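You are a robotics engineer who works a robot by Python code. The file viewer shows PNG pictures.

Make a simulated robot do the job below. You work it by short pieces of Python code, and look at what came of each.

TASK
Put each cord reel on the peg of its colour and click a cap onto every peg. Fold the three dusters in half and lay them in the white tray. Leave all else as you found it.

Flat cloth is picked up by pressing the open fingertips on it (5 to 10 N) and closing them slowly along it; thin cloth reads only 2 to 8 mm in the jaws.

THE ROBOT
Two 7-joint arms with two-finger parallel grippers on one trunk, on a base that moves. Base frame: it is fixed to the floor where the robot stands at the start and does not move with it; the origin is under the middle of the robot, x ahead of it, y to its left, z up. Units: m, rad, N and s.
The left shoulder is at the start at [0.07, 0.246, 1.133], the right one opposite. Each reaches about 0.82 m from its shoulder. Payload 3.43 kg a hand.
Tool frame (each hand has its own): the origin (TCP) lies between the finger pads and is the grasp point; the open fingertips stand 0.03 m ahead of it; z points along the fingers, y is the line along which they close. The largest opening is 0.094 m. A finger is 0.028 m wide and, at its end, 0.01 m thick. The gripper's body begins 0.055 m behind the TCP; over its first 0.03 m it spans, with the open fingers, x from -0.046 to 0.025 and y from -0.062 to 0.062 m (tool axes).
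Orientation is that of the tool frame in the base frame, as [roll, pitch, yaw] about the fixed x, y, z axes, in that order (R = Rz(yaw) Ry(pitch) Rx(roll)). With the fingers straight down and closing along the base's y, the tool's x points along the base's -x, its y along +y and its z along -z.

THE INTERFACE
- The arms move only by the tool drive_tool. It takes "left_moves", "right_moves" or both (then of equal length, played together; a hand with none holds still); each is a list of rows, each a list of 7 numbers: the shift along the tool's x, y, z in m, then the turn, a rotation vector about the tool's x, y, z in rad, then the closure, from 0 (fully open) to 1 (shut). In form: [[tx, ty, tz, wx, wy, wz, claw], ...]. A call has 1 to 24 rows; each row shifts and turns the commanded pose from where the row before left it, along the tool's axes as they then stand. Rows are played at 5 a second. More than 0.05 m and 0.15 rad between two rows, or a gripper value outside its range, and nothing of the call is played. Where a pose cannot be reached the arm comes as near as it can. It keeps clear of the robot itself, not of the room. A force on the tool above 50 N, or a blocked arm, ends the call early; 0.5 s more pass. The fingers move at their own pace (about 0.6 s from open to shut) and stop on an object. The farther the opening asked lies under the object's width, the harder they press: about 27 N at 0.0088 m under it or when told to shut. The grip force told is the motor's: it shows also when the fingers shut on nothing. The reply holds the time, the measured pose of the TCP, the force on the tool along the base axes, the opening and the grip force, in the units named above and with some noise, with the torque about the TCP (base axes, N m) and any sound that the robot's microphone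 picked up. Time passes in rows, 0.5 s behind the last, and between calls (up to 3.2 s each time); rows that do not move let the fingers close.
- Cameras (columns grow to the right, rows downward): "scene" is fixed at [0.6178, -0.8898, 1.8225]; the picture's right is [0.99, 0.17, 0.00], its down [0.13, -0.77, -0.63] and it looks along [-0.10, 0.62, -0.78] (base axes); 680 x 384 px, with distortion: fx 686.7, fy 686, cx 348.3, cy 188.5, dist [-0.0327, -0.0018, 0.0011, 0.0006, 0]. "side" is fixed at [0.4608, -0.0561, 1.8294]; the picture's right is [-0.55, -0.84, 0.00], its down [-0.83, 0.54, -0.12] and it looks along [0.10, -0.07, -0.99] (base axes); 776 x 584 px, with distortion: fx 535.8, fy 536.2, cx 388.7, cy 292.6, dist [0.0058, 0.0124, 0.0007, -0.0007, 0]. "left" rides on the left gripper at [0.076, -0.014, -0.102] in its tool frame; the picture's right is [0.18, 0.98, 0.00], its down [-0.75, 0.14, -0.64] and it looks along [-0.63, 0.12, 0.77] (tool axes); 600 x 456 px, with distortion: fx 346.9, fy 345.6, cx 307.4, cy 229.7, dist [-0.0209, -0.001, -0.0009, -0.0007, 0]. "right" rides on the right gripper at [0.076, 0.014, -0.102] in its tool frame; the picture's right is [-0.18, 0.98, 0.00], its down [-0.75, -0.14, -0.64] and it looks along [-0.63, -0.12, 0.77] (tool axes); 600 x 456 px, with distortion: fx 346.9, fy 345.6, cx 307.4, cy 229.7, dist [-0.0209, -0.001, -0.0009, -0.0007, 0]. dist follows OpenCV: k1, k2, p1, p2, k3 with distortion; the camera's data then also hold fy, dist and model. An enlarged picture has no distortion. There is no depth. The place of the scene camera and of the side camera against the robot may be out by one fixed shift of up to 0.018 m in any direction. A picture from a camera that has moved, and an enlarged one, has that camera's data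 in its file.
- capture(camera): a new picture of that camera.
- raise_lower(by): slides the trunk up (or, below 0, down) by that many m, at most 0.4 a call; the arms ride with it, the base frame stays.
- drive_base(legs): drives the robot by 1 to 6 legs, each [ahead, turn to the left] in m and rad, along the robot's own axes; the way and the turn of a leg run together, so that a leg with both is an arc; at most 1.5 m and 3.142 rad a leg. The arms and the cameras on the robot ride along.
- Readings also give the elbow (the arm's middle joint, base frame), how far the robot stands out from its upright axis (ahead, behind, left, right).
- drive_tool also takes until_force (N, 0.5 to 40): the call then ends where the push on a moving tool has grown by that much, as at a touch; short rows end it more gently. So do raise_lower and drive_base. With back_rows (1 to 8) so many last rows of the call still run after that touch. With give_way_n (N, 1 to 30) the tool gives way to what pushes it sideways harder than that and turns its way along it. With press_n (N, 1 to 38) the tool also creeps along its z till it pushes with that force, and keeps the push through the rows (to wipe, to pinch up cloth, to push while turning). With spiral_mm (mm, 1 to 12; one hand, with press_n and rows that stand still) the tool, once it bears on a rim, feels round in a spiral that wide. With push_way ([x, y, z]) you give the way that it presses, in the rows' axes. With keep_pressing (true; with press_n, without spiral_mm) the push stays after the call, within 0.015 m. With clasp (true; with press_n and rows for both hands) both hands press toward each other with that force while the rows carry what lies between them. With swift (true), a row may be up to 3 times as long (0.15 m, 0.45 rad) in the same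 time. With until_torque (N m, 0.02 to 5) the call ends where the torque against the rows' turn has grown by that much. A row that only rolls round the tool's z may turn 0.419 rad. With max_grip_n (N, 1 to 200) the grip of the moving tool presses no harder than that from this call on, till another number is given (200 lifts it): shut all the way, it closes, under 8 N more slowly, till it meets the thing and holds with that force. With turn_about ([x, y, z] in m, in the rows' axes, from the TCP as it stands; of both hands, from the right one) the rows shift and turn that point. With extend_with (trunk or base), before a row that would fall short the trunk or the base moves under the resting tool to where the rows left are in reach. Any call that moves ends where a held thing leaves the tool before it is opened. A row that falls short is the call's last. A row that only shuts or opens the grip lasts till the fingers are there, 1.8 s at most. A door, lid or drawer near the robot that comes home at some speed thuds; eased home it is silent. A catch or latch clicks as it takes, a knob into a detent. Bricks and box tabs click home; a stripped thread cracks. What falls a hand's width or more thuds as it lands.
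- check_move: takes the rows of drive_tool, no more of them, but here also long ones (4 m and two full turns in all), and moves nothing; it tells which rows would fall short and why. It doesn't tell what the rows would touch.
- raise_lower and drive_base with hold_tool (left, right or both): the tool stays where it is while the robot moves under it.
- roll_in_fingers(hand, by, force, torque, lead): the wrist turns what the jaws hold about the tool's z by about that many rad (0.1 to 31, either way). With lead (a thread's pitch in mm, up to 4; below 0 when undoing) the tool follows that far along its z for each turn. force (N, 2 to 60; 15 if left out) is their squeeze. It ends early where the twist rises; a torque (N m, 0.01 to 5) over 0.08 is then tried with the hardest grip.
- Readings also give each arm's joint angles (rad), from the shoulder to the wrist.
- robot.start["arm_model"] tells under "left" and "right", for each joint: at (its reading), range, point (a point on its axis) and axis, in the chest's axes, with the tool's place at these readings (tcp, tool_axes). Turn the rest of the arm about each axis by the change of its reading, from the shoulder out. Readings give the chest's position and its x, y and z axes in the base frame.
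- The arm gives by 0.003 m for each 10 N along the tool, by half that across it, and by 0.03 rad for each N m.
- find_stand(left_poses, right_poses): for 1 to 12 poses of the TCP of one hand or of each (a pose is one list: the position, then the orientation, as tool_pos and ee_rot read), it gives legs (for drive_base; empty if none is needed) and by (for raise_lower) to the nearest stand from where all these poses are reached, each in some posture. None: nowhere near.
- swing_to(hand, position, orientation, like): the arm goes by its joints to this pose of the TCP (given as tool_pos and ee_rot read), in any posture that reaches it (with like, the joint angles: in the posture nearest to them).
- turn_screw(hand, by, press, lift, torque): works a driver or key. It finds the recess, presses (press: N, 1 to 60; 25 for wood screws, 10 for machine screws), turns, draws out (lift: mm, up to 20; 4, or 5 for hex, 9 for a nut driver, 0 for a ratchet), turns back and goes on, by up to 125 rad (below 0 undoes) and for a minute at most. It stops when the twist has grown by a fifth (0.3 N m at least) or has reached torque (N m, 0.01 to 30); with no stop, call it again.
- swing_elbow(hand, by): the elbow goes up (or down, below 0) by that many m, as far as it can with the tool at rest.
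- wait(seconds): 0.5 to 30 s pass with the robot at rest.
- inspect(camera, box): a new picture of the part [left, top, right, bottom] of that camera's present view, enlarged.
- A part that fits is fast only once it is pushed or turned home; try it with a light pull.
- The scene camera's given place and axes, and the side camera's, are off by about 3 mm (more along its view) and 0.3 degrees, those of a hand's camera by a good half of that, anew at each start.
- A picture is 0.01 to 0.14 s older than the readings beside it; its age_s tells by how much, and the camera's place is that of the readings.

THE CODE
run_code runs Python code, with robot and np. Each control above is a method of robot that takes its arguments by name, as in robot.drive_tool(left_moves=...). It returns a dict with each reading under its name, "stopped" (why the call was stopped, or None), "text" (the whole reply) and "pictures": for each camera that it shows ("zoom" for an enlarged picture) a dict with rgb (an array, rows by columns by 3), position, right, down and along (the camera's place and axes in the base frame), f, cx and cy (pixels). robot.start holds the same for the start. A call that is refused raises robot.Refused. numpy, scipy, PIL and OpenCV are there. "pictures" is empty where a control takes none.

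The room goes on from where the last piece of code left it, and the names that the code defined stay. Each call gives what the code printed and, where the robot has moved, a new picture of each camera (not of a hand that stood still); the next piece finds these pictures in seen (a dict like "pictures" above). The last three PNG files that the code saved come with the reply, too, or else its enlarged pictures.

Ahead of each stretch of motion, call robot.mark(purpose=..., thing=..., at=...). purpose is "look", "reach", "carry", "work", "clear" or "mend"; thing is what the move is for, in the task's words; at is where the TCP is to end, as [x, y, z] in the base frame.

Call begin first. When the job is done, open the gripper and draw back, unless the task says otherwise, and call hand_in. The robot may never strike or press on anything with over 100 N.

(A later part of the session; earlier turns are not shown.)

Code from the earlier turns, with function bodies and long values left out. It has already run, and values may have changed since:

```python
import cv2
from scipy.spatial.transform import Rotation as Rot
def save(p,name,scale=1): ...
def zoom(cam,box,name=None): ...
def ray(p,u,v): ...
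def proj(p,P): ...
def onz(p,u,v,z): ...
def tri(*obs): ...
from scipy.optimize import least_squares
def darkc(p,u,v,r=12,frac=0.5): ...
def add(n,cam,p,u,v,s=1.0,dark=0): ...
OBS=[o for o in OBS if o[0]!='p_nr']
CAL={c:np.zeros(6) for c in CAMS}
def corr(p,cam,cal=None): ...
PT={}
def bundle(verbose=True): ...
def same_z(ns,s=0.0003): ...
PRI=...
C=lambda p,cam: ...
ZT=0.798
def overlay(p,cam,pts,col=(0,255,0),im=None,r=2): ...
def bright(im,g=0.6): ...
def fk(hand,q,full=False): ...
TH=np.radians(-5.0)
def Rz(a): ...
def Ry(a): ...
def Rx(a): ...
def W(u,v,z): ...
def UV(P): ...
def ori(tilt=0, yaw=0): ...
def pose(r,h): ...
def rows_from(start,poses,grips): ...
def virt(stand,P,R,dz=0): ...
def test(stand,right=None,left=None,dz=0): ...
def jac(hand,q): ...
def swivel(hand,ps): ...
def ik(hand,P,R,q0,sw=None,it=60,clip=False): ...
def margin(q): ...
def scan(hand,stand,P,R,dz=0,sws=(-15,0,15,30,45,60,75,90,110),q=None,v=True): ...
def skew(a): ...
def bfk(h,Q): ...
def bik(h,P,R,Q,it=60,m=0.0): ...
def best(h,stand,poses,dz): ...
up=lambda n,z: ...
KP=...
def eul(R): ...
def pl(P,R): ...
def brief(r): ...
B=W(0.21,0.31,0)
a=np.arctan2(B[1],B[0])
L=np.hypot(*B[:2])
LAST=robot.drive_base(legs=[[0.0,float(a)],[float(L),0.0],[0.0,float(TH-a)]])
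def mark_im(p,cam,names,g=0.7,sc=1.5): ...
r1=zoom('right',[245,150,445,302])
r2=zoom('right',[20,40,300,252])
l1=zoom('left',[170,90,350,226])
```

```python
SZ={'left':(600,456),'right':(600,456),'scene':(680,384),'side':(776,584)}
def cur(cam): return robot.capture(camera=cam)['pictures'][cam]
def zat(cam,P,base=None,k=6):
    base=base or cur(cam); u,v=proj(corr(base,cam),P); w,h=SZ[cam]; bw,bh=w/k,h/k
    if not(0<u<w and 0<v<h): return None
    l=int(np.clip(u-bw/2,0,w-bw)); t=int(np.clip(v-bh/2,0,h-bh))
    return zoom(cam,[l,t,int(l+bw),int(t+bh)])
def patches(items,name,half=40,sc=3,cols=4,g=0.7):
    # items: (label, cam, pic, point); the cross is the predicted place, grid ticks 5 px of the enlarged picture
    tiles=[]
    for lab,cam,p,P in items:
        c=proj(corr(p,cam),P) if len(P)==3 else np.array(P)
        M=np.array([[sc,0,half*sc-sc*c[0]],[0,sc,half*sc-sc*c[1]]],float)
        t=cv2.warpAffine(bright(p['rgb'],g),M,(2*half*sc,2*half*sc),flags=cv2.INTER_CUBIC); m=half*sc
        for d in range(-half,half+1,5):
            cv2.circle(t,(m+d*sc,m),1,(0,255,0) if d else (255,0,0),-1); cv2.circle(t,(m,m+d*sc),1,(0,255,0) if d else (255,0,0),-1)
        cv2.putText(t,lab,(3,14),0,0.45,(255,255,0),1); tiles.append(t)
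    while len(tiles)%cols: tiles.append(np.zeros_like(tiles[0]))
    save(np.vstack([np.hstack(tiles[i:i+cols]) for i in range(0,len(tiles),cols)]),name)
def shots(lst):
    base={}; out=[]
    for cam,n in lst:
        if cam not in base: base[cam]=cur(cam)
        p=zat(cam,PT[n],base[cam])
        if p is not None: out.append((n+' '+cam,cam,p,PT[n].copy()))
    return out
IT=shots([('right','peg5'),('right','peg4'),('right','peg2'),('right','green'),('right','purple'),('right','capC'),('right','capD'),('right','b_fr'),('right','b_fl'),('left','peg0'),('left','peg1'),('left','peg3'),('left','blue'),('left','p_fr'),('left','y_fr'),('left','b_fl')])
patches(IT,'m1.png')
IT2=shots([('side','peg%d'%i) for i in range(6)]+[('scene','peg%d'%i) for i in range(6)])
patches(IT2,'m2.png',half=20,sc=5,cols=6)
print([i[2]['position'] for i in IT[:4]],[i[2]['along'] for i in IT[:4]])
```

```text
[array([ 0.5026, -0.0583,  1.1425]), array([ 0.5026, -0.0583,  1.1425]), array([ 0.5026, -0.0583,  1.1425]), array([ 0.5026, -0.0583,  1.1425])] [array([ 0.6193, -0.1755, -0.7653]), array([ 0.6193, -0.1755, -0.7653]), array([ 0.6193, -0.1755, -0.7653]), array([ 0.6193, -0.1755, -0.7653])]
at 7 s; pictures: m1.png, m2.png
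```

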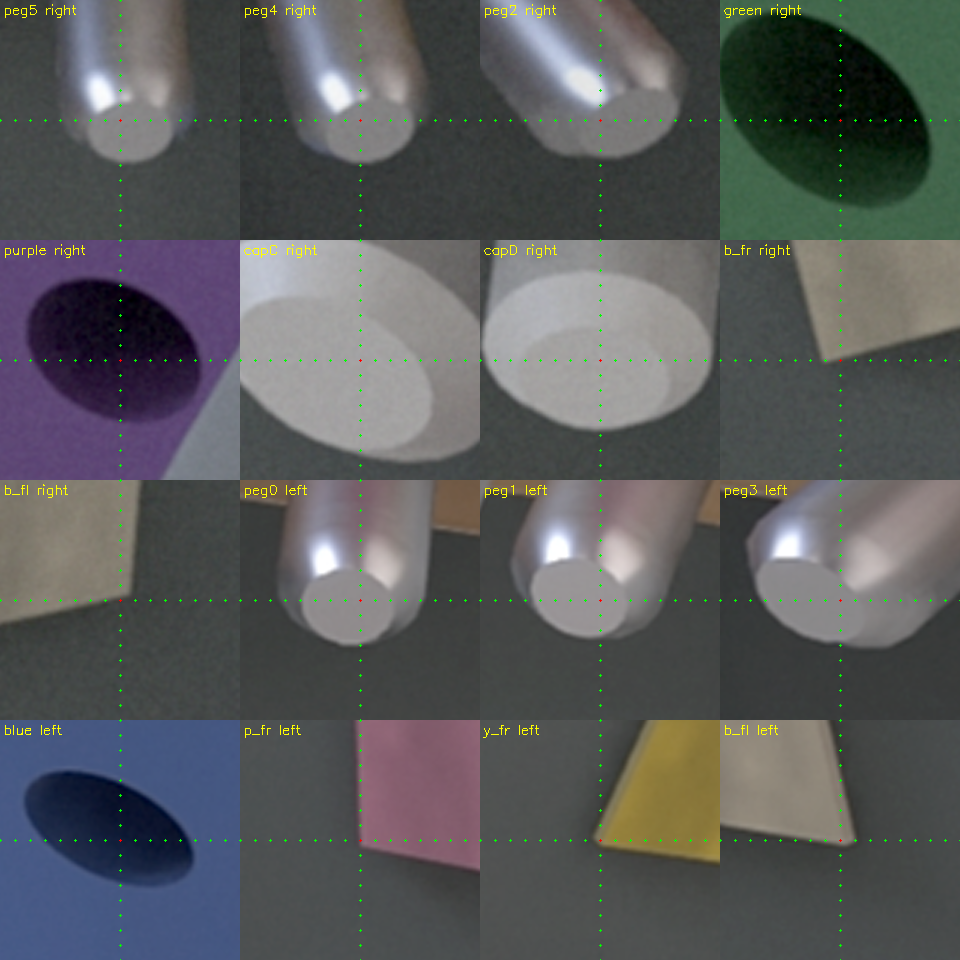

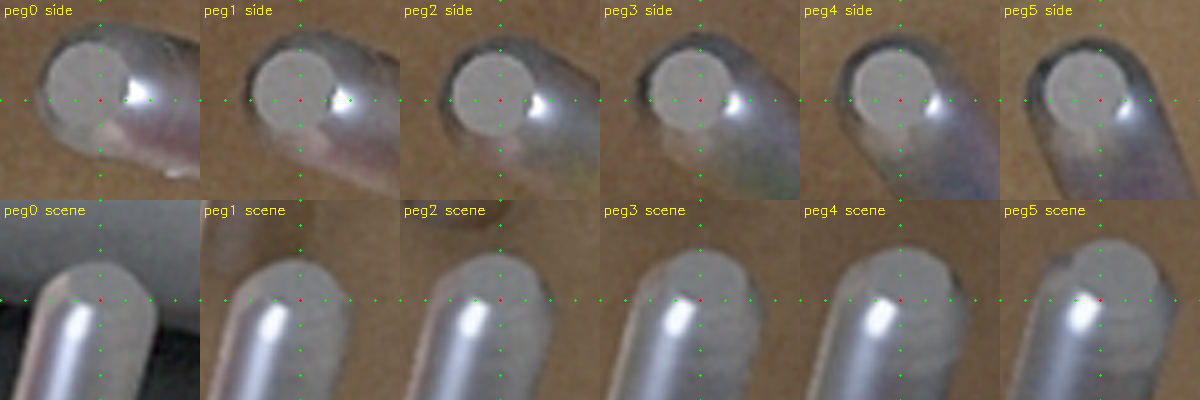

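```python
def addm(items,pix,half=40,sc=3,cols=4,s=2.0,replace=False):
    for i,((lab,cam,p,P),q) in enumerate(zip(items,pix)):
        if q is None: continue
        c=proj(corr(p,cam),P); o=(np.array(q,float)-np.array([(i%cols)*2+1,(i//cols)*2+1])*half*sc)/sc
        n=lab.split()[0]
        if replace: OBS[:]=[x for x in OBS if not(x[0]==n and x[1]==cam)]
        add(n,cam,p,*(c+o),s)
addm(IT,[(129,131),(370,130),(628,122),(825,109),(114,350),(331,373),(594,378),(825,362),(131,595),(348,606),(579,598),(810,599),(109,829),(361,846),(593,844),(856,845)],s=2.5)
addm(IT2,[(88,83),(294,90),(494,96),(691,89),(894,89),(1085,90),(98,289),(299,287),(502,282),(706,279),(908,278),(1115,271)],half=20,sc=5,cols=6,s=0.9,replace=True)
PRI.append(lambda P:np.concatenate([(P['peg%d'%i]-(P['peg0']+(P['peg5']-P['peg0'])*i/5))/0.0003 for i in range(1,5)]))
bundle()
for i in range(6): print(UV(PT['peg%d'%i]))
```

```text
cost 26.052592381906013 211 99
scene [ 0.0007  0.001   0.0025  0.0036  0.0042 -0.0006]
side [-0.      0.001  -0.0043  0.0006  0.0011 -0.0028]
left [-0.0004  0.0009  0.0014 -0.0005  0.0003 -0.0021]
right [-0.     -0.0009 -0.0016  0.0021 -0.0002  0.0011]
shift [-0.0027  0.0091 -0.0041]
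b_fl [0.645  0.1189 0.799 ] [1.2147 0.9654 1.4003]
b_fr [ 0.6261 -0.132   0.7997] [1.2435 0.9825 1.5805]
b_nl [0.364  0.1423 0.7994] [1.3524 1.3049 1.7711]
b_nr [ 0.3465 -0.1055  0.8003] [1.5987 1.4287 1.7425]
blue [ 0.8602 -0.0483  0.8428] [1.2551 1.0358 1.374 ]
capA [ 0.3723 -0.3236  0.8159] [1.3086 1.0841 1.4917]
capB [ 0.4203 -0.3367  0.8159] [1.3284 1.1013 1.4907]
capC [ 0.6473 -0.3608  0.8159] [1.2777 1.1218 1.4733]
capD [ 0.8379 -0.2173  0.816 ] [1.3668 1.0836 1.4866]
capE [0.8848 0.0167 0.8159] [1.4161 1.2278 1.4952]
capF [0.8792 0.0633 0.8159] [1.4229 1.2375 1.4954]
green [ 0.5426 -0.2909  0.8427] [1.227  0.9998 1.3616]
orange [ 0.8216 -0.3022  0.8428] [1.3256 1.15   1.3871]
p_fr [0.6441 0.1414 0.7998] [1.2326 0.9796 1.4704]
peg0 [0.7799 0.2499 0.8737] [1.2402 0.9559 1.3697]
peg1 [0.774  0.1801 0.8737] [1.2196 0.9321 1.3654]
peg2 [0.7679 0.1105 0.8737] [1.2055 0.9279 1.3633]
peg3 [0.7617 0.0406 0.8738] [1.1881 0.9247 1.3521]
peg4 [ 0.7557 -0.0291  0.8737] [1.1869 0.9152 1.3606]
peg5 [ 0.7497 -0.0988  0.8738] [1.1826 0.9255 1.3585]
purple [ 0.6395 -0.2534  0.8428] [1.2264 0.9887 1.3758]
red [ 0.7224 -0.3494  0.8428] [1.3227 1.1441 1.387 ]
y_fr [0.6756 0.426  0.8   ] [1.3324 1.2228 1.6762]
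yellow [ 0.4385 -0.2089  0.8428] [1.2055 0.9537 1.3645]
[0.7552 0.3169 0.8737]
[0.7553 0.2469 0.8737]
[0.7553 0.177  0.8737]
[0.7553 0.1069 0.8738]
[0.7554 0.0369 0.8737]
[ 0.7555 -0.0331  0.8738]
at 7 s; pictures: none, as the robot has not moved
```

```python
def circ(c,r,z,n=48,R=None): 
    a=np.linspace(0,2*np.pi,n,endpoint=False); return np.stack([c[0]+r*np.cos(a),c[1]+r*np.sin(a),np.full(n,z)],1)
pa=zat('scene',PT['capC']); 
im=overlay(pa,'scene',np.vstack([circ(PT['capC'],.006,.816,24),circ(PT['capC'],.009,.813,24),circ(PT['capC'],.009,.798,24),circ(PT['red'],.0225,.8428),circ(PT['red'],.0225,.798)]),im=bright(pa['rgb']),r=0.7); save(im,'a.png',1.5)
pb=zoom('right',[290,195,420,294])
im=overlay(pb,'right',np.vstack([circ(PT['peg5'],.004,.814,16),circ(PT['peg5'],.004,.8705,16),circ(PT['peg4'],.004,.814,16),circ(PT['peg4'],.0025,.8737,16)]),im=bright(pb['rgb']),r=0.7); save(im,'b.png',1.5)
def toolpts(r,h,pts):
    P,R=pose(r,h); return P+np.array(pts)@R.T
pc=zoom('right',[150,100,470,343])
fp=[[x,y,z] for y in(-.047,.047) for x in(-.014,.014) for z in np.linspace(0,.03,7)]+[[x,y,.03] for y in(-.047,.047,-.057,.057) for x in np.linspace(-.014,.014,8)]
im=overlay(pc,'right',toolpts(LAST,'right',fp),im=bright(pc['rgb']),r=0.8); save(im,'c.png',1.8)
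```

```text
at 7 s; pictures: a.png, b.png, c.png
```

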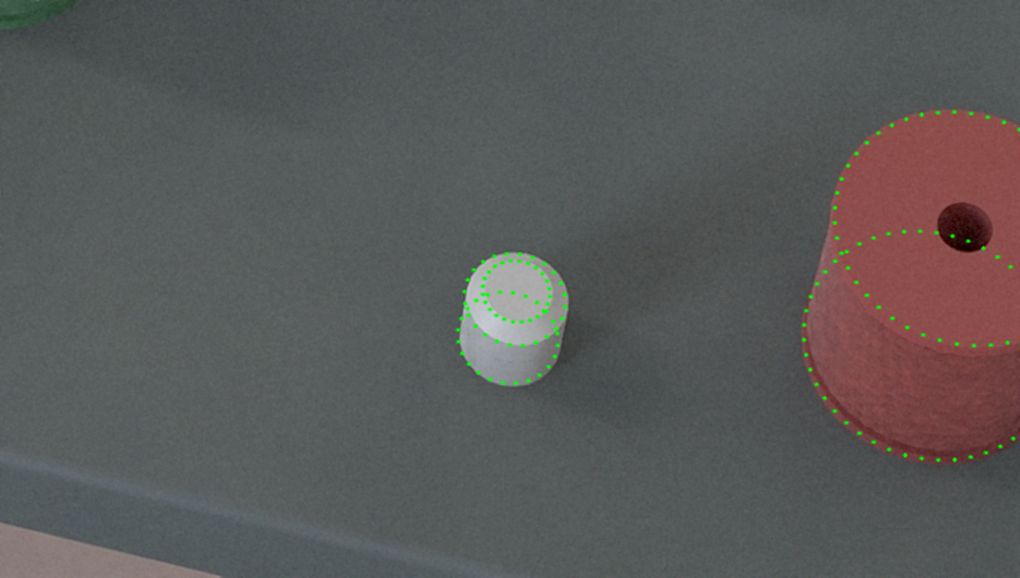

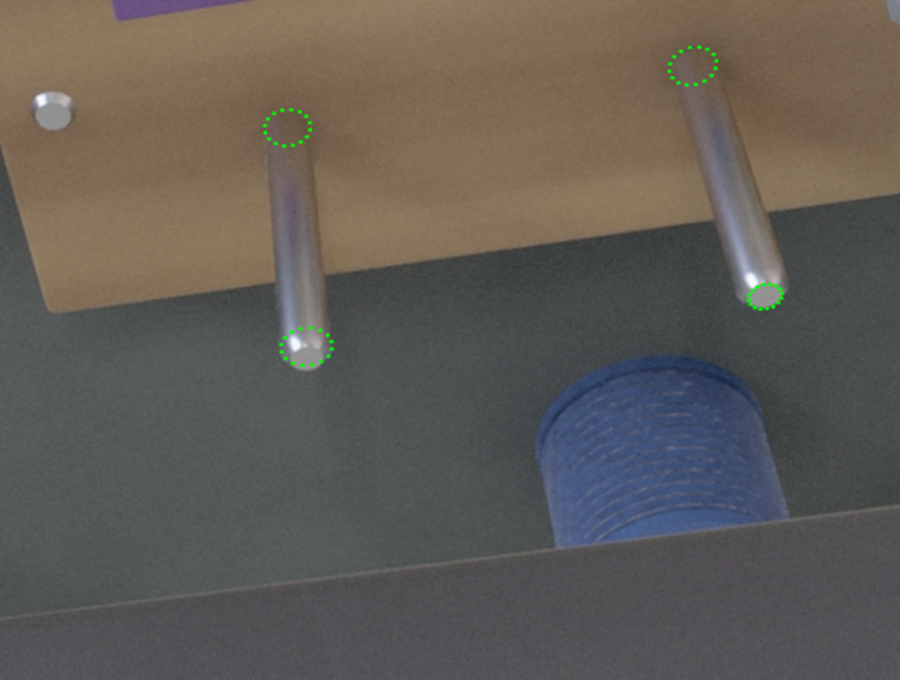

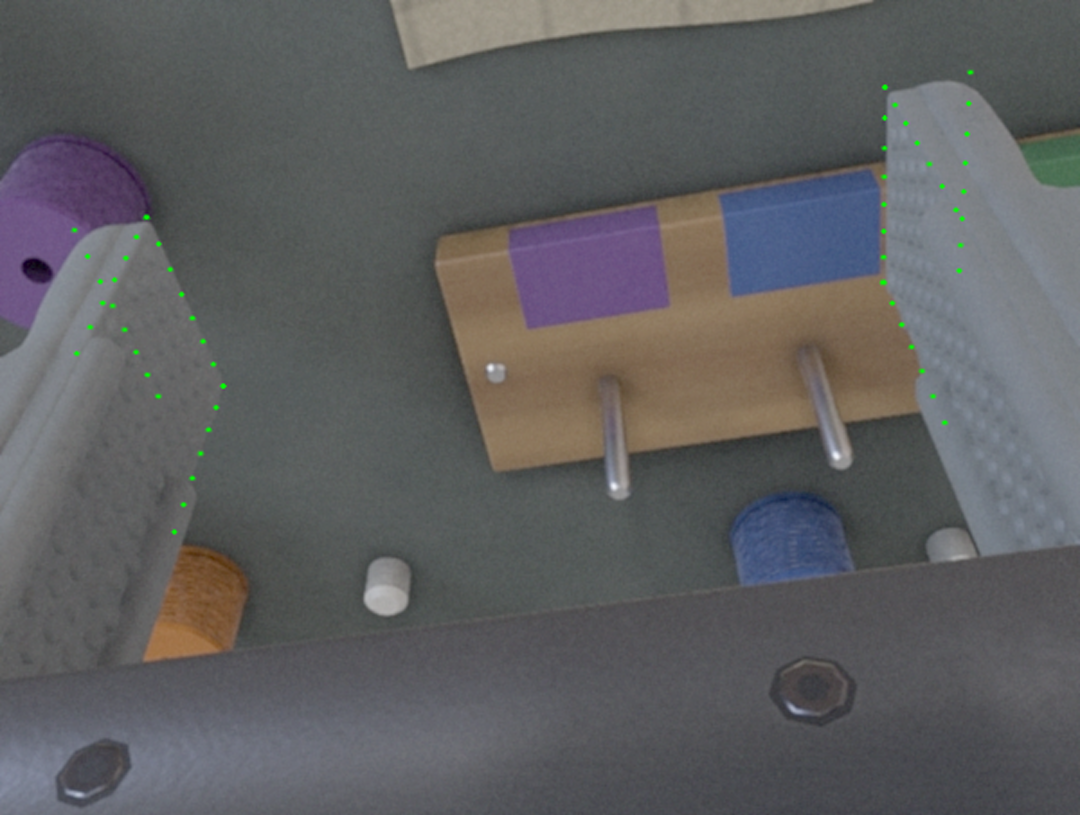

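```python
from scipy.spatial.transform import Slerp
def clo(w): return float(np.clip(1-w/0.094,0,1))
GR={'left':0.0,'right':0.0}
def dense(start,g0,wps,blend=0.05):
    # wps: (P, R, closure[, blend]); a polyline with rounded corners, finely sampled
    Ps=[start[0]]+[np.array(w[0],float) for w in wps]; Rs=[start[1]]+[w[1] for w in wps]; Gs=[g0]+[w[2] for w in wps]
    n=len(wps); Ls=[max(np.linalg.norm(Ps[i+1]-Ps[i]),1e-6) for i in range(n)]
    sl=Slerp(np.arange(n+1),Rot.from_matrix(np.array(Rs))); PP=np.array(Ps)
    lin=lambda t:np.stack([np.interp(t,np.arange(n+1),PP[:,k]) for k in range(3)],-1)
    t=np.linspace(0,n,200*n+1); P=lin(t)
    for i in range(1,n):
        b=wps[i-1][3] if len(wps[i-1])>3 else blend
        a0=min(b/Ls[i-1],0.95 if i==1 else 0.5); a1=min(b/Ls[i],0.95 if i==n-1 else 0.5)
        if b<=0: continue
        m=(t>i-a0)&(t<i+a1); s=((t[m]-(i-a0))/(a0+a1))[:,None]
        P[m]=(1-s)**2*lin(i-a0)+2*s*(1-s)*PP[i]+s*s*lin(i+a1)
    return P,sl(t),np.interp(t,np.arange(n+1),Gs)
def prof(N,r0=2.5,r1=3.5):
    k=np.arange(N)+0.5; w=np.minimum(1,np.minimum((k+0.3)/r0,(N-k+0.1)/r1)); return np.cumsum(w)/w.sum(),w.max()/w.sum()
def plan(specs,vmax=0.045,blend=0.05,N=None,r0=2.5,r1=3.5,start=None):
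    D={}
    for h,wps in specs.items():
        st=(start or {}).get(h) or pose(LAST,h)
        P,R,G=dense(st,GR[h],wps,blend)
        ds=np.maximum(np.linalg.norm(np.diff(P,axis=0),axis=1)/vmax,(R[:-1].inv()*R[1:]).magnitude()/(0.135*min(1,vmax/0.03)))+1e-7
        D[h]=(st,P,R,G,np.r_[0,np.cumsum(ds)])
    tot=max(d[4][-1] for d in D.values())
    if N is None:
        N=1
        while prof(N,r0,r1)[1]*tot>1: N+=1
    out={}; tr={}
    for h,(st,P,R,G,s) in D.items():
        x=np.interp(prof(N,r0,r1)[0]*s[-1],s,np.arange(len(s))); i=np.clip(np.round(x).astype(int),0,len(s)-1)
        Pi=np.stack([np.interp(x,np.arange(len(s)),P[:,k]) for k in range(3)],1)
        poses=[(Pi[k],R[int(i[k])].as_matrix()) for k in range(N)]
        out[h+'_moves']=rows_from(st,poses,G[i]); tr[h]=poses
    return out,tr
def short(r):
    s='t=%.1f stopped=%s'%(r['time'],r['stopped'])
    for h in ('right','left'):
        if h+'_tool_pos' in r:
            s+='\n %s uvz %s F %s T %s w %.4f gf %.1f elbow %s q %s'%(h,UV(r[h+'_tool_pos']),np.round(UV(r[h+'_ft_force']),1),r[h+'_ft_torque'],r[h+'_grip_width'],r[h+'_grip_force'],np.round(UV(r[h+'_elbow']),2),np.round(r[h+'_joint angles'],2))
    known=('time','left_','right_','trunk travel','robot x','stands out','chest')
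    ex=[l for l in r['text'].split('\n') if not l.startswith(known) or 'mean' in l]
    print(s,*(['\n  '+e for e in ex]))
def run(rows,check=True,**kw):
    global LAST
    n=len(next(iter(rows.values())))
    for i in range(0,n,24):
        part={k:v[i:i+24] for k,v in rows.items()}
        if check:
            c=robot.check_move(**part)
            if 'every row is in reach' not in c['text']: print('CHECK',c['text']); raise RuntimeError('not in reach')
        LAST=robot.drive_tool(**part,**kw)
        for k,v in part.items(): GR[k.split('_')[0]]=v[-1][6]
        short(LAST)
        if LAST['stopped']: break
    return LAST
O15=ori(15); D15=O15[:,2]
def reel_tcp(c,R=O15,zc=0.833): return np.r_[c[:2],zc]-0.0205*R[:,2]
Gb=reel_tcp(PT['blue']); print(UV(Gb))
mid=W(0.755,0.008,0.965)
rows,tr=plan({'right':[(mid,O15,clo(0.07))],'left':[(W(0.56,0.50,1.05),ori(0),0.0)]})
print(len(rows['right_moves']))
robot.mark(purpose='reach',thing='blue cord reel',at=list(map(float,Gb)))
run(rows)
```

```text
[0.8559 0.0269 0.8528]
7
t=9.4 stopped=None
 right uvz [0.7552 0.0076 0.9652] F [-0.7  1.2 -0.3] T [-0.2, -0.08, -0.04] w 0.0700 gf 0.0 elbow [0.46 0.11 1.35] q [ 2.55 -0.18 -0.3   1.82  0.81 -0.7  -0.42]
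 left uvz [0.5596 0.4998 1.05  ] F [ 0.4 -0.3 -0.1] T [0.04, 0.04, 0.0] w 0.0940 gf 0.1 elbow [0.36 0.75 1.35] q [ 2.9   0.74  0.58  2.32 -0.41 -1.41  1.35] 
  left joints allow a turn about the tool's z of: [5.585, -1.745] 
  right joints allow a turn about the tool's z of: [0.873, -4.014]
at 9 s; pictures: scene, right, left, side
```

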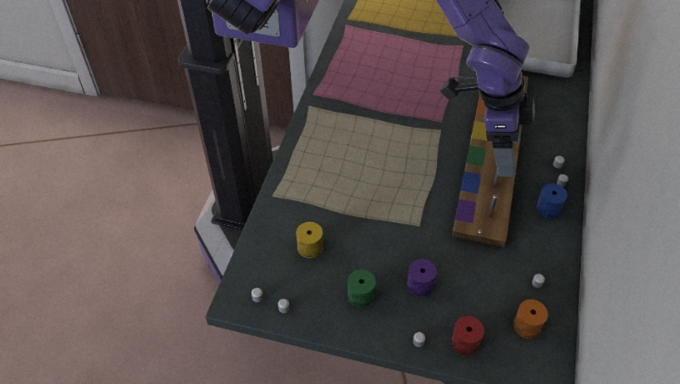

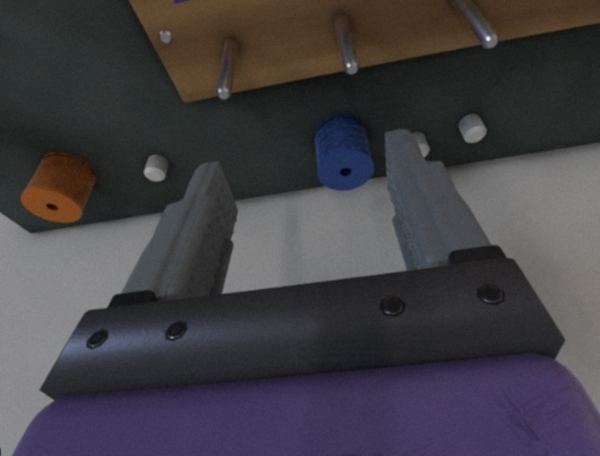

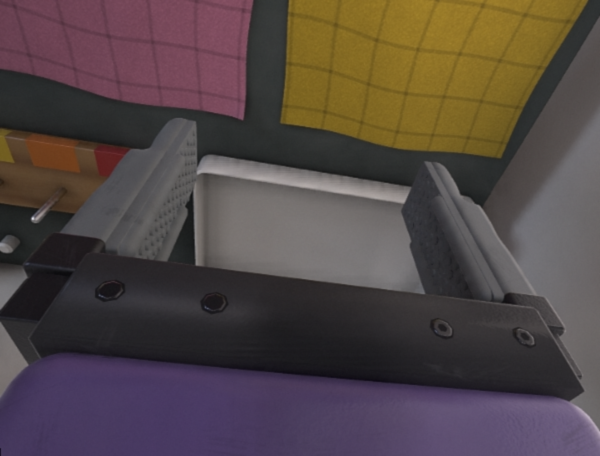

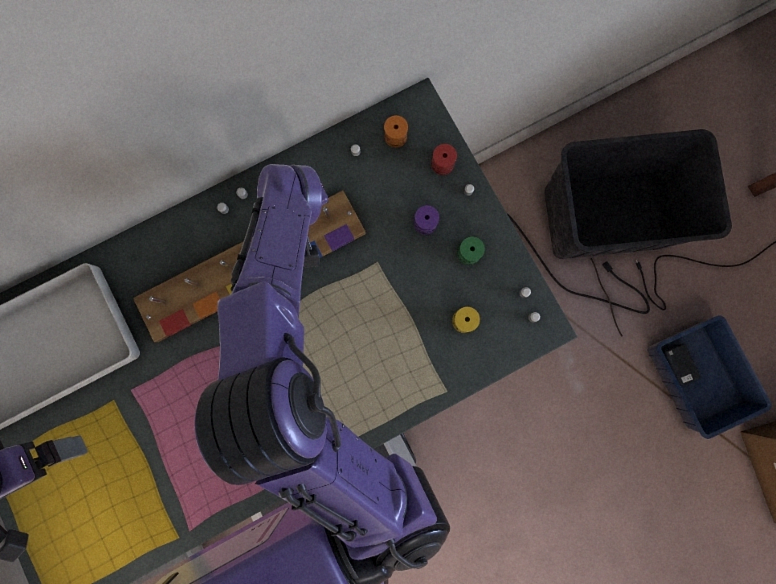

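```python
IT=shots([('right','peg5'),('right','peg4'),('right','peg3'),('right','blue'),('right','orange'),('right','capD'),('right','capF'),('left','peg1')])
patches(IT,'m1.png',half=60,sc=2)
w1=zoom('scene',[0,20,170,116]); save(bright(w1['rgb']),'w1.png',1.4)
w2=zoom('scene',[230,20,350,160]); save(bright(w2['rgb']),'w2.png',1.4)
```

```text
at 9 s; pictures: m1.png, w1.png, w2.png
```

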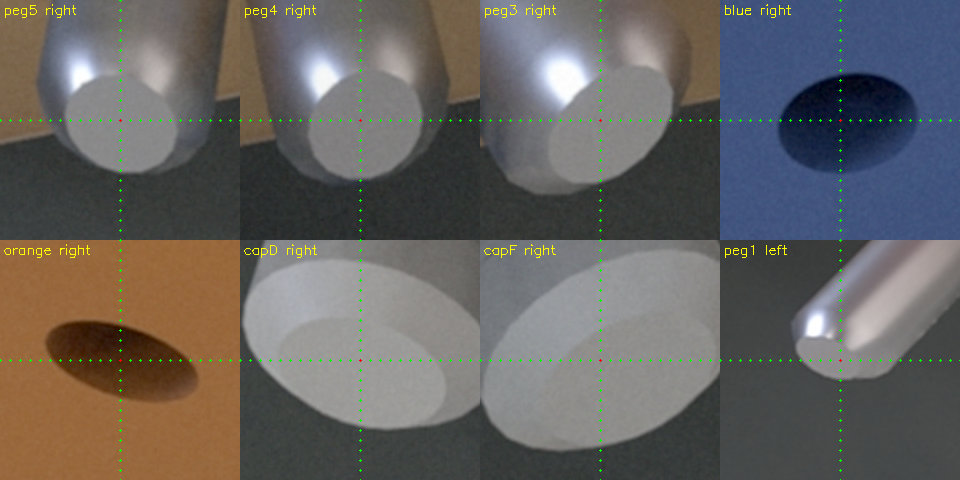

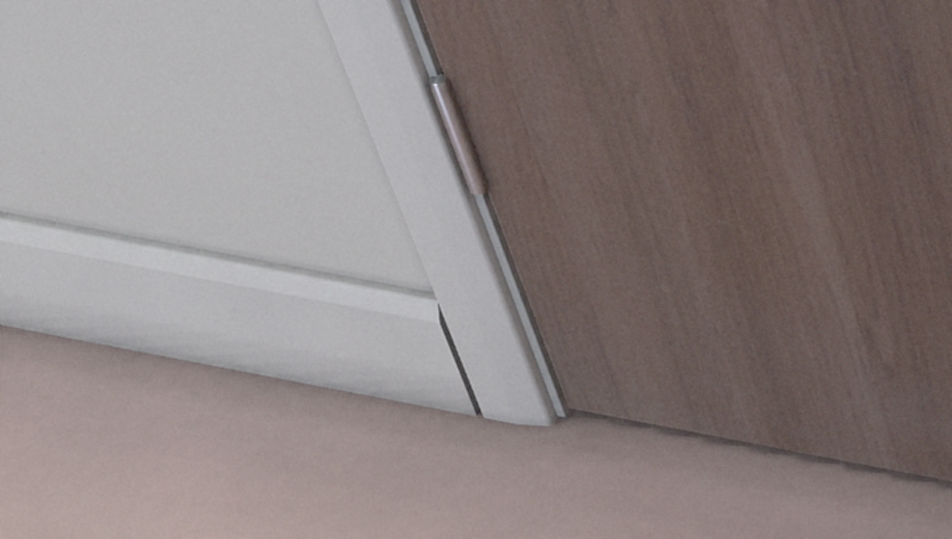

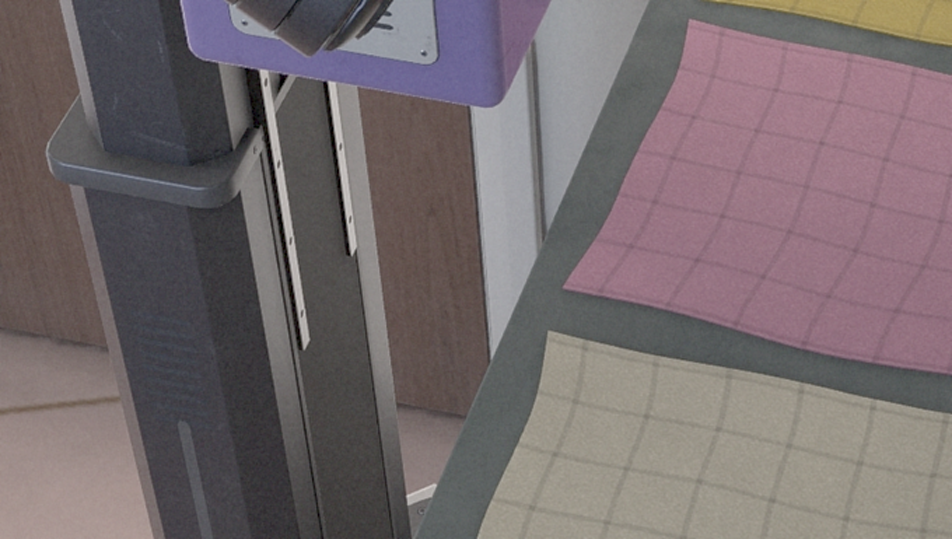

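```python
addm(IT,[(121,124),(365,124),(610,124),(848,122.5),(122,361),(361,372),(630,365),(826,357)],half=60,sc=2,s=3.0)
bundle(False); print({n:UV(PT[n]) for n in PT if '_' not in n}); print(CAL)
c=corr(w1,'scene')
for q in [(0,324),(470,413),(545,426),(900,478)]: print('floor line',UV(onz(c,q[0]/1.4,q[1]/1.4,0)))
# skirting: front top edge and its back edge at the wall
o,d=ray(c,200/1.4,276/1.4); o,d=UV(o),UV(d); 
vv=UV(onz(c,470/1.4,413/1.4,0))[1]; X=o+d*(vv-o[1])/d[1]; print('skirting top front',X)
print('wall',UV(onz(c,200/1.4,252/1.4,X[2]+0.003)))
# back wall: the line where table and wall meet, from the hand camera
p=corr(cur('right'),'right')
for q in [(60,228),(280,194),(560,146)]: print('table back edge',UV(onz(p,*q,ZT)))
# the right elbow's width seen from above
s=corr(cur('side'),'side'); E=np.array(LAST['right_elbow']); print(proj(s,E))
for q in [(195,415),(327,440),(265,362),(255,485)]: print(UV(onz(s,*q,E[2]+0.02))-UV(E))
```

```text
{'blue': array([0.8603, 0.0274, 0.8436]), 'capA': array([ 0.3984, -0.29  ,  0.817 ]), 'capB': array([ 0.4474, -0.2988,  0.817 ]), 'capC': array([ 0.6756, -0.3027,  0.817 ]), 'capD': array([ 0.8531, -0.1433,  0.8171]), 'capE': array([0.8789, 0.094 , 0.817 ]), 'capF': array([0.8694, 0.1411, 0.8171]), 'green': array([ 0.5652, -0.2424,  0.8435]), 'orange': array([ 0.8441, -0.229 ,  0.8436]), 'peg0': array([0.754 , 0.3169, 0.8747]), 'peg1': array([0.7542, 0.2469, 0.8748]), 'peg2': array([0.7543, 0.177 , 0.8747]), 'peg3': array([0.7543, 0.1071, 0.8748]), 'peg4': array([0.7544, 0.0371, 0.8747]), 'peg5': array([ 0.7546, -0.0329,  0.8748]), 'purple': array([ 0.6584, -0.1965,  0.8436]), 'red': array([ 0.7494, -0.2848,  0.8436]), 'yellow': array([ 0.4543, -0.1699,  0.8436])}
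{'scene': array([ 0.0008,  0.0008,  0.0027,  0.0035,  0.0044, -0.0016]), 'side': array([ 0.0002,  0.001 , -0.0041,  0.0009,  0.0007, -0.0036]), 'left': array([-0.0005,  0.0008,  0.0004, -0.0002,  0.0011, -0.0025]), 'right': array([-0.0002, -0.0011, -0.0026,  0.0016,  0.0002,  0.0007]), 'shift': array([-0.0038,  0.0092, -0.0035])}
floor line [-1.1482  0.7988  0.    ]
floor line [-0.7799  0.801   0.    ]
floor line [-0.7231  0.8024  0.    ]
floor line [-0.4628  0.8177 -0.    ]
skirting top front [-0.9566  0.801   0.0856]
wall [-0.967   0.8204  0.0886]
table back edge [ 0.9225 -0.3061  0.798 ]
table back edge [ 0.9247 -0.0436  0.798 ]
table back edge [0.9194 0.2373 0.798 ]
[264.3065 419.8001]
[0.0305 0.0439 0.02  ]
[-0.0393 -0.0435  0.02  ]
[ 0.0422 -0.0267  0.02  ]
[-0.0433  0.0248  0.02  ]
at 9 s; pictures: none, as the robot has not moved
```

```python
def still(g,n=1): return [[0,0,0,0,0,0,float(g)] for _ in range(n)]
def mk(purpose,thing,at): robot.mark(purpose=purpose,thing=thing,at=[float(x) for x in at])
Gb=reel_tcp(PT['blue'],zc=0.8335)
rows,tr=plan({'right':[(Gb+[0,0,0.06]-0.01*W(1,0,0),O15,clo(0.07),0.05),(Gb,O15,clo(0.066))]},vmax=0.035)
rows['right_moves']+=still(clo(0.066))+still(clo(0.03))
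print(len(rows['right_moves']),[np.round(UV(p[0]),3) for p in tr['right']])
mk('reach','blue cord reel',Gb)
run(rows)
print(UV(Gb))
```

```text
10 [array([0.763, 0.009, 0.961]), array([0.781, 0.013, 0.95 ]), array([0.806, 0.019, 0.935]), array([0.829, 0.024, 0.917]), array([0.845, 0.026, 0.892]), array([0.852, 0.027, 0.872]), array([0.854, 0.027, 0.858]), array([0.855, 0.027, 0.853])]
t=12.1 stopped=None
 right uvz [0.8555 0.0283 0.8538] F [-0.6  1.5 -0.1] T [-0.15, -0.01, -0.04] w 0.0448 gf 26.9 elbow [0.55 0.1  1.24] q [ 2.05 -0.14 -0.3   1.28  0.77 -0.7  -0.26]
 left uvz [0.5597 0.5001 1.05  ] F [ 0.2 -0.1 -0.2] T [0.01, 0.0, -0.01] w 0.0940 gf 0.0 elbow [0.36 0.75 1.35] q [ 2.9   0.74  0.58  2.32 -0.41 -1.41  1.35] 
  left_mean force: [0.22, -0.22, -0.2] 
  right_mean force: [-0.19, 1.47, -0.2] 
  right joints allow a turn about the tool's z of: [3.316, -3.84]
[0.855  0.0274 0.8533]
at 12 s; pictures: scene, right, side
```

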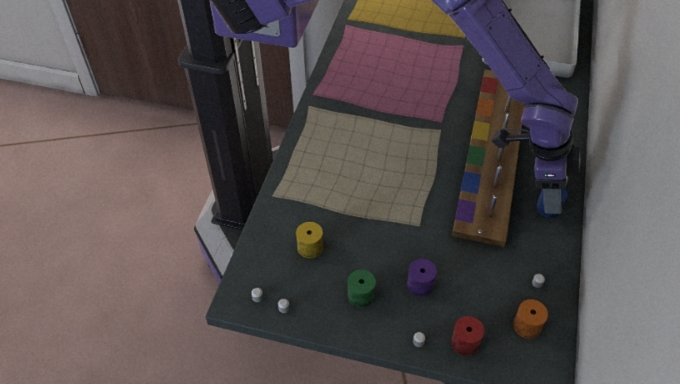

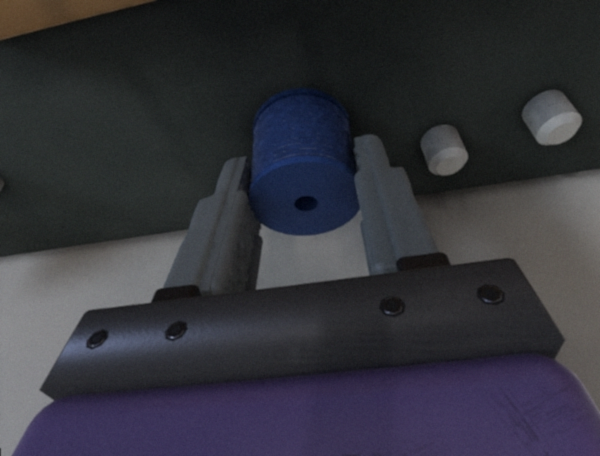

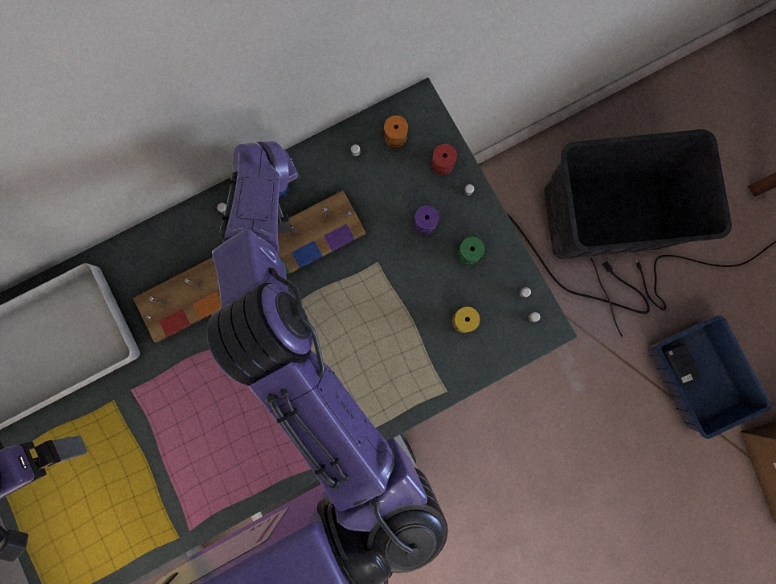

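```python
def edgefit(p,cam,model,x0,sig,rng_px=(14,7,4),show=None,blur=1.2):
    # model(x) -> list of (points, tangents); fits x to the strongest colour edges near the projected curves
    c=corr(p,cam); im=cv2.GaussianBlur(np.sqrt(p['rgb'].astype(np.float32)),(0,0),blur); x=np.array(x0,float); H,Wd=im.shape[:2]
    cat=lambda x:[np.vstack(a) for a in zip(*model(x))]
    for r in rng_px:
        P,T=cat(x); q=proj(c,P); t=proj(c,P+1e-4*T)-q; t/=np.linalg.norm(t,axis=1)[:,None]; n=np.c_[-t[:,1],t[:,0]]
        s=np.arange(-r-1,r+1.01,0.25); g=0
        for dt in (-3,-1.5,0,1.5,3):
            X=q[:,None]+s[None,:,None]*n[:,None]+dt*t[:,None]
            g=g+cv2.remap(im,X[...,0].astype(np.float32),X[...,1].astype(np.float32),cv2.INTER_LINEAR,borderMode=cv2.BORDER_REPLICATE)/5
        d=np.linalg.norm(g[:,8:]-g[:,:-8],axis=2); k=d.argmax(1); off=s[4:-4][k]; st=d.max(1)
        ok=(q[:,0]>3)&(q[:,0]<Wd-3)&(q[:,1]>3)&(q[:,1]<H-3)&(np.abs(off)<r-0.1)
        E=q+off[:,None]*n; w=ok*np.clip(st/np.median(st[ok]),0.2,1)
        f=lambda x:np.r_[w*np.sum((proj(c,cat(x)[0])-E)*n,1)/0.8,(x-x0)/sig]
        sol=least_squares(f,x,x_scale=sig,loss='soft_l1'); x=sol.x
    sd=np.sqrt(np.diag(np.linalg.inv(sol.jac.T@sol.jac))); res=np.median(np.abs(sol.fun[:len(E)][ok]))*0.8
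    if show:
        o=bright(p['rgb'],0.55); o=overlay(p,cam,cat(x)[0],im=o,r=0.9)
        for e in E[ok]: cv2.circle(o,(int(e[0]*16),int(e[1]*16)),10,(255,0,0),-1,cv2.LINE_AA,4)
        save(o,show,1.4)
    return x,sd,res
def arc(c,Rm,r,z,a0,a1,n):
    a=np.radians(np.linspace(a0,a1,n)); 
    return c+np.c_[r*np.cos(a),r*np.sin(a),np.full(n,z)]@Rm.T, np.c_[-np.sin(a),np.cos(a),0*a]@Rm.T
RT=Rz(TH)
def reel_model(x):   # x: top centre (u,v,z), lean about u and v, radius, hole radius, height
    c=W(*x[:3]); Rm=RT@Rot.from_rotvec([x[3],x[4],0]).as_matrix()
    return [arc(c,Rm,x[5],0,-65,65,40),arc(c,Rm,x[5],0,125,235,24),arc(c,Rm,x[6],0,0,350,30),arc(c,Rm,x[5],-x[7],115,230,36)]
p=zoom('right',[200,82,410,242])
x0=np.r_[UV(PT['blue']),0,0,0.023,0.0047,0.045]
x,sd,res=edgefit(p,'right',reel_model,x0,np.array([.002,.002,.002,.01,.01,.0005,.0005,.0005]),show='a.png'); print(x,sd*1000,res)
P,R=pose(LAST,'right'); print(R.T@(W(*x[:3])-P), Rot.from_matrix(R@O15.T).as_rotvec())
IT=shots([('right','capE'),('right','capF')]); patches(IT,'m1.png',half=150,sc=1,cols=2)
```

```text
[ 0.8601  0.0284  0.8436 -0.0052  0.0004  0.023   0.0047  0.0451] [0.909  0.1398 0.7571 1.5755 2.3085 0.2084 0.0513 0.3843] 0.12592068766943162
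[-0.0018  0.0002  0.011 ] [-0.0056 -0.0017  0.0002]
at 12 s; pictures: a.png, m1.png
```

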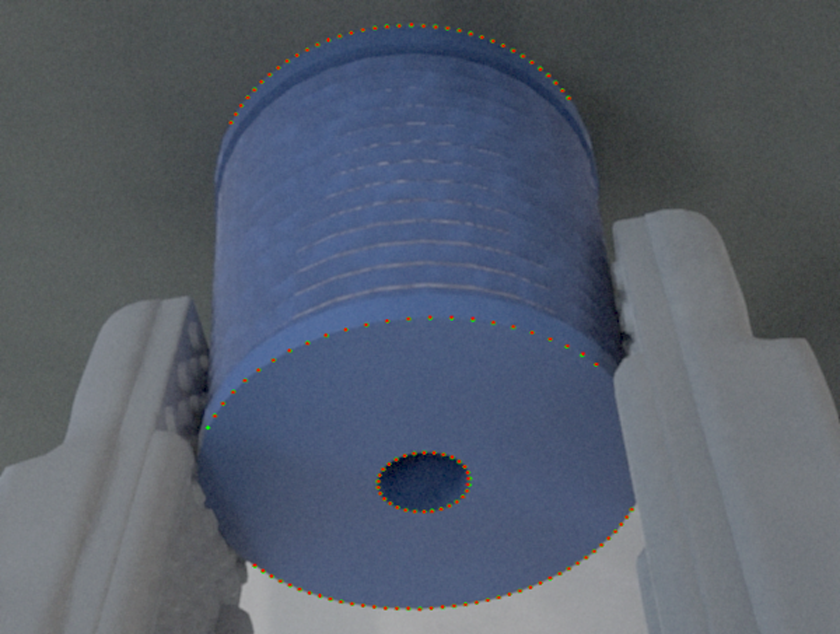

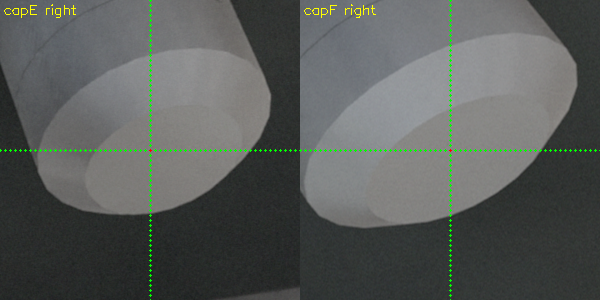

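```python
addm(IT,[(164,159),(459,159)],half=150,sc=1,cols=2,s=6.0)
def inhand(x,h):
    P,R=pose(LAST,'right'); Rm=RT@Rot.from_rotvec([x[3],x[4],0]).as_matrix(); ax=Rm[:,2]
    return R.T@(W(*x[:3])-h*ax-P),R.T@ax
def upright(R,ax):
    a=R@ax; w=np.cross(a,[0,0,1.]); return Rot.from_rotvec(w).as_matrix()@R
HB,HA=inhand(x,0.045); print(HB,HA)
def tcp_for(pt,R): return np.array(pt)-R@HB
Rp=upright(O15,HA); T=tcp_for(PT['peg4']+[0,0,0.007],Rp)
P,R=pose(LAST,'right'); g=GR['right']
rows,tr=plan({'right':[(np.r_[P[:2],T[2]+0.02],Rp,g,0.06),(T+[0,0,0.02],Rp,g,0.03),(T,Rp,g)]},vmax=0.035)
print([np.round(UV(p[0]+p[1]@HB),3) for p in tr['right']])
mk('carry','blue cord reel',tcp_for(PT['peg4']-[0,0,0.06],Rp))
run(rows); print(UV(T))
P,R=pose(LAST,'right'); print('bottom',UV(P+R@HB),UV(R@HA),'peg',UV(PT['peg4']))
```

```text
[0.0099 0.0002 0.0544] [-0.2614 -0.0002 -0.9652]
[array([0.86 , 0.028, 0.809]), array([0.86 , 0.028, 0.831]), array([0.858, 0.029, 0.862]), array([0.845, 0.03 , 0.889]), array([0.817, 0.032, 0.901]), array([0.786, 0.035, 0.902]), array([0.763, 0.036, 0.898]), array([0.755, 0.037, 0.887]), array([0.754, 0.037, 0.882])]
t=14.3 stopped=None
 right uvz [0.7499 0.0364 0.9369] F [0.5 1.2 0.2] T [-0.17, 0.12, -0.03] w 0.0448 gf 27.1 elbow [0.47 0.12 1.35] q [ 2.52 -0.2  -0.22  1.86  0.81 -0.6  -0.43]
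 left uvz [0.5599 0.4999 1.05  ] F [ 0.3 -0.5 -0.2] T [0.07, 0.02, -0.01] w 0.0940 gf 0.1 elbow [0.36 0.75 1.35] q [ 2.9   0.74  0.58  2.32 -0.42 -1.41  1.35] 
  right joints allow a turn about the tool's z of: [0.524, -4.014]
[0.7498 0.0369 0.9369]
bottom [0.7545 0.037  0.8818] [ 0.0004 -0.0066  1.    ] peg [0.7544 0.0371 0.8747]
at 14 s; pictures: scene, right, side
```

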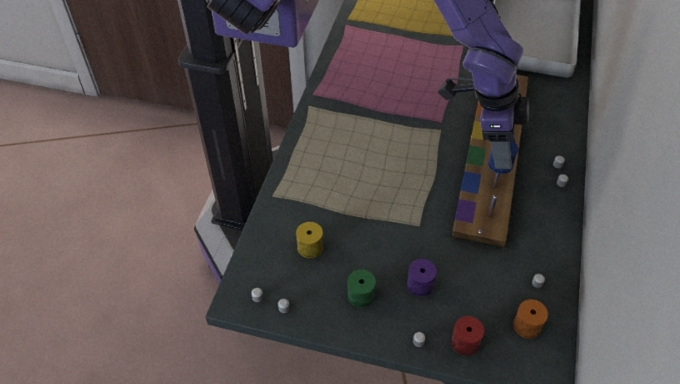

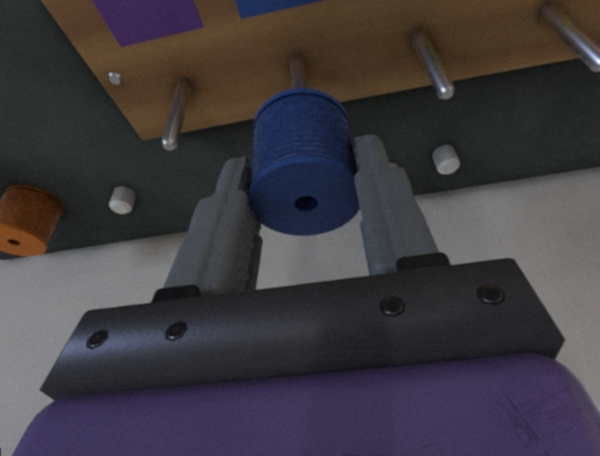

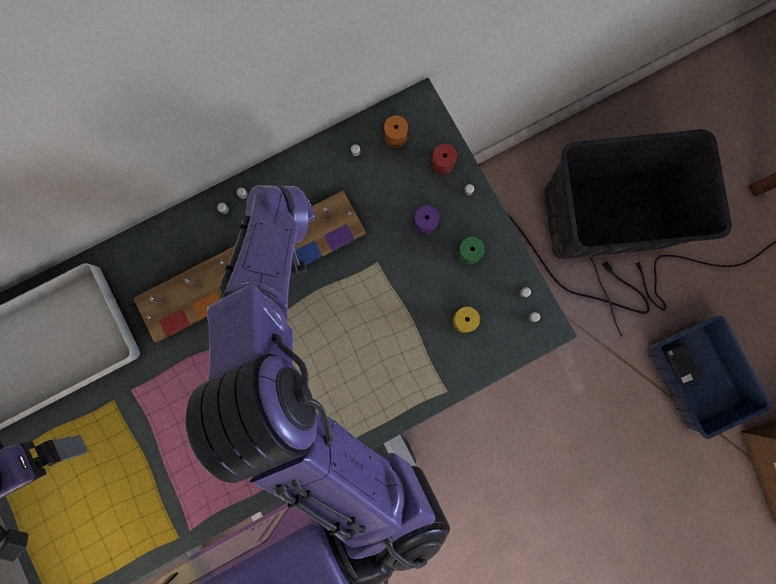

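```python
IT=shots([('right','peg5'),('right','peg3'),('right','peg2'),('right','orange')]); patches(IT,'m1.png',half=60,sc=2)
p=zoom('right',[190,45,410,242])
P,R=pose(LAST,'right'); a=UV(R@HA); top=UV(P+R@(HB+0.045*HA))
SIGR=np.array([.002,.002,.002,.01,.01,.00005,.00005,.00005])
x,sd,res=edgefit(p,'right',reel_model,np.r_[top,-a[1],a[0],.023,.0047,.045],SIGR); print(x,res,inhand(x,.045))
c=PT['peg4']
im=overlay(p,'right',np.vstack([circ(c,.0038,z,16) for z in (.8148,.83)]),im=bright(p['rgb']),r=0.7); save(im[:150,200:400],'a.png',4)
```

```text
[ 0.7586  0.0359  0.9234  0.0054 -0.0145  0.0234  0.0048  0.0449] 0.2598547418517414 (array([ 0.0063, -0.0006,  0.0589]), array([-0.2469,  0.001 , -0.969 ]))
at 14 s; pictures: m1.png, a.png
```

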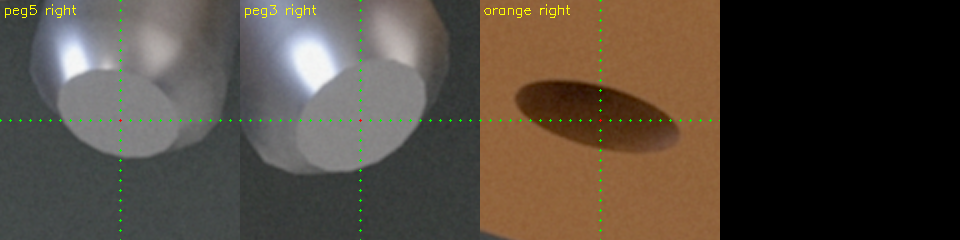

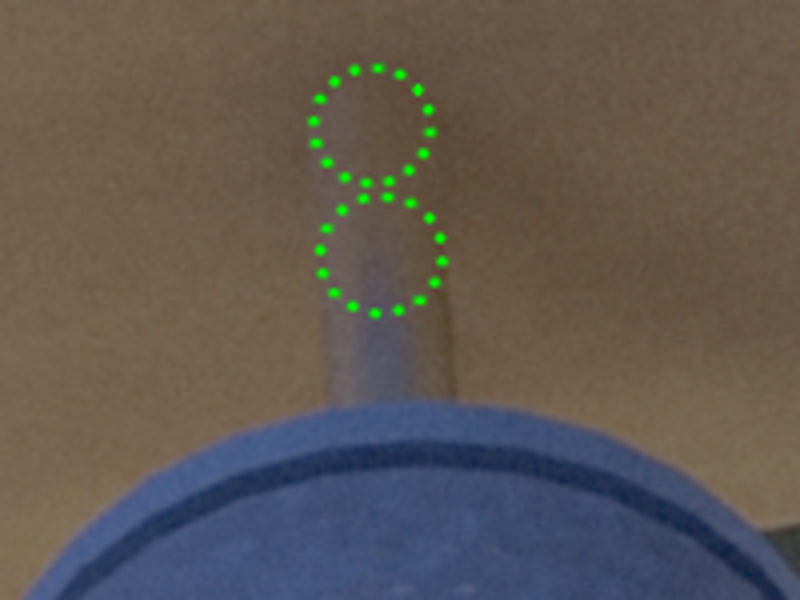

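```python
x,sd,res=edgefit(p,'right',reel_model,np.r_[top,-a[1],a[0],.023,.0047,.045],SIGR,rng_px=(4,3)); hb,ha=inhand(x,.045); print(res,hb,ha)
assert np.linalg.norm(hb-HB)<0.001
addm(IT,[(118,113),(361,115),(598,116.5)],half=60,sc=2,s=3.0)
LOG=[]
def line(P0,R0,P1,R1,g,fr):
    sl=Slerp([0,1],Rot.from_matrix(np.array([R0,R1])))
    return rows_from((P0,R0),[(P0+(P1-P0)*f,sl(f).as_matrix()) for f in fr],[g]*len(fr))
P,R=pose(LAST,'right')
T=P.copy(); T[2]-=(P+R@HB)[2]-0.8150
fr=np.r_[np.linspace(0,0.96,14)[1:],1.0]
run({'right_moves':line(P,R,T,R,GR['right'],fr)},until_force=7)
P2,R2=pose(LAST,'right'); print('bottom',UV(P2+R2@HB),UV(R2@HA))
```

```text
0.14325904982036666 [ 0.0098 -0.      0.0547] [-0.2629  0.0007 -0.9648]
t=17.5 stopped=None
 right uvz [0.75   0.0364 0.8717] F [-0.   1.2  3.2] T [-0.32, 0.0, -0.05] w 0.0448 gf 26.6 elbow [0.5  0.11 1.32] q [ 2.36 -0.14 -0.19  1.83  0.83 -0.42 -0.56]
 left uvz [0.5594 0.5003 1.0502] F [ 0.4 -0.4  0. ] T [0.06, 0.05, 0.0] w 0.0940 gf 0.1 elbow [0.36 0.75 1.35] q [ 2.9   0.74  0.58  2.32 -0.42 -1.41  1.35] 
  right joints allow a turn about the tool's z of: [1.396, -4.014]
bottom [0.7546 0.0368 0.8166] [-0.0006 -0.0037  1.    ]
at 17 s; pictures: scene, right, side
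```

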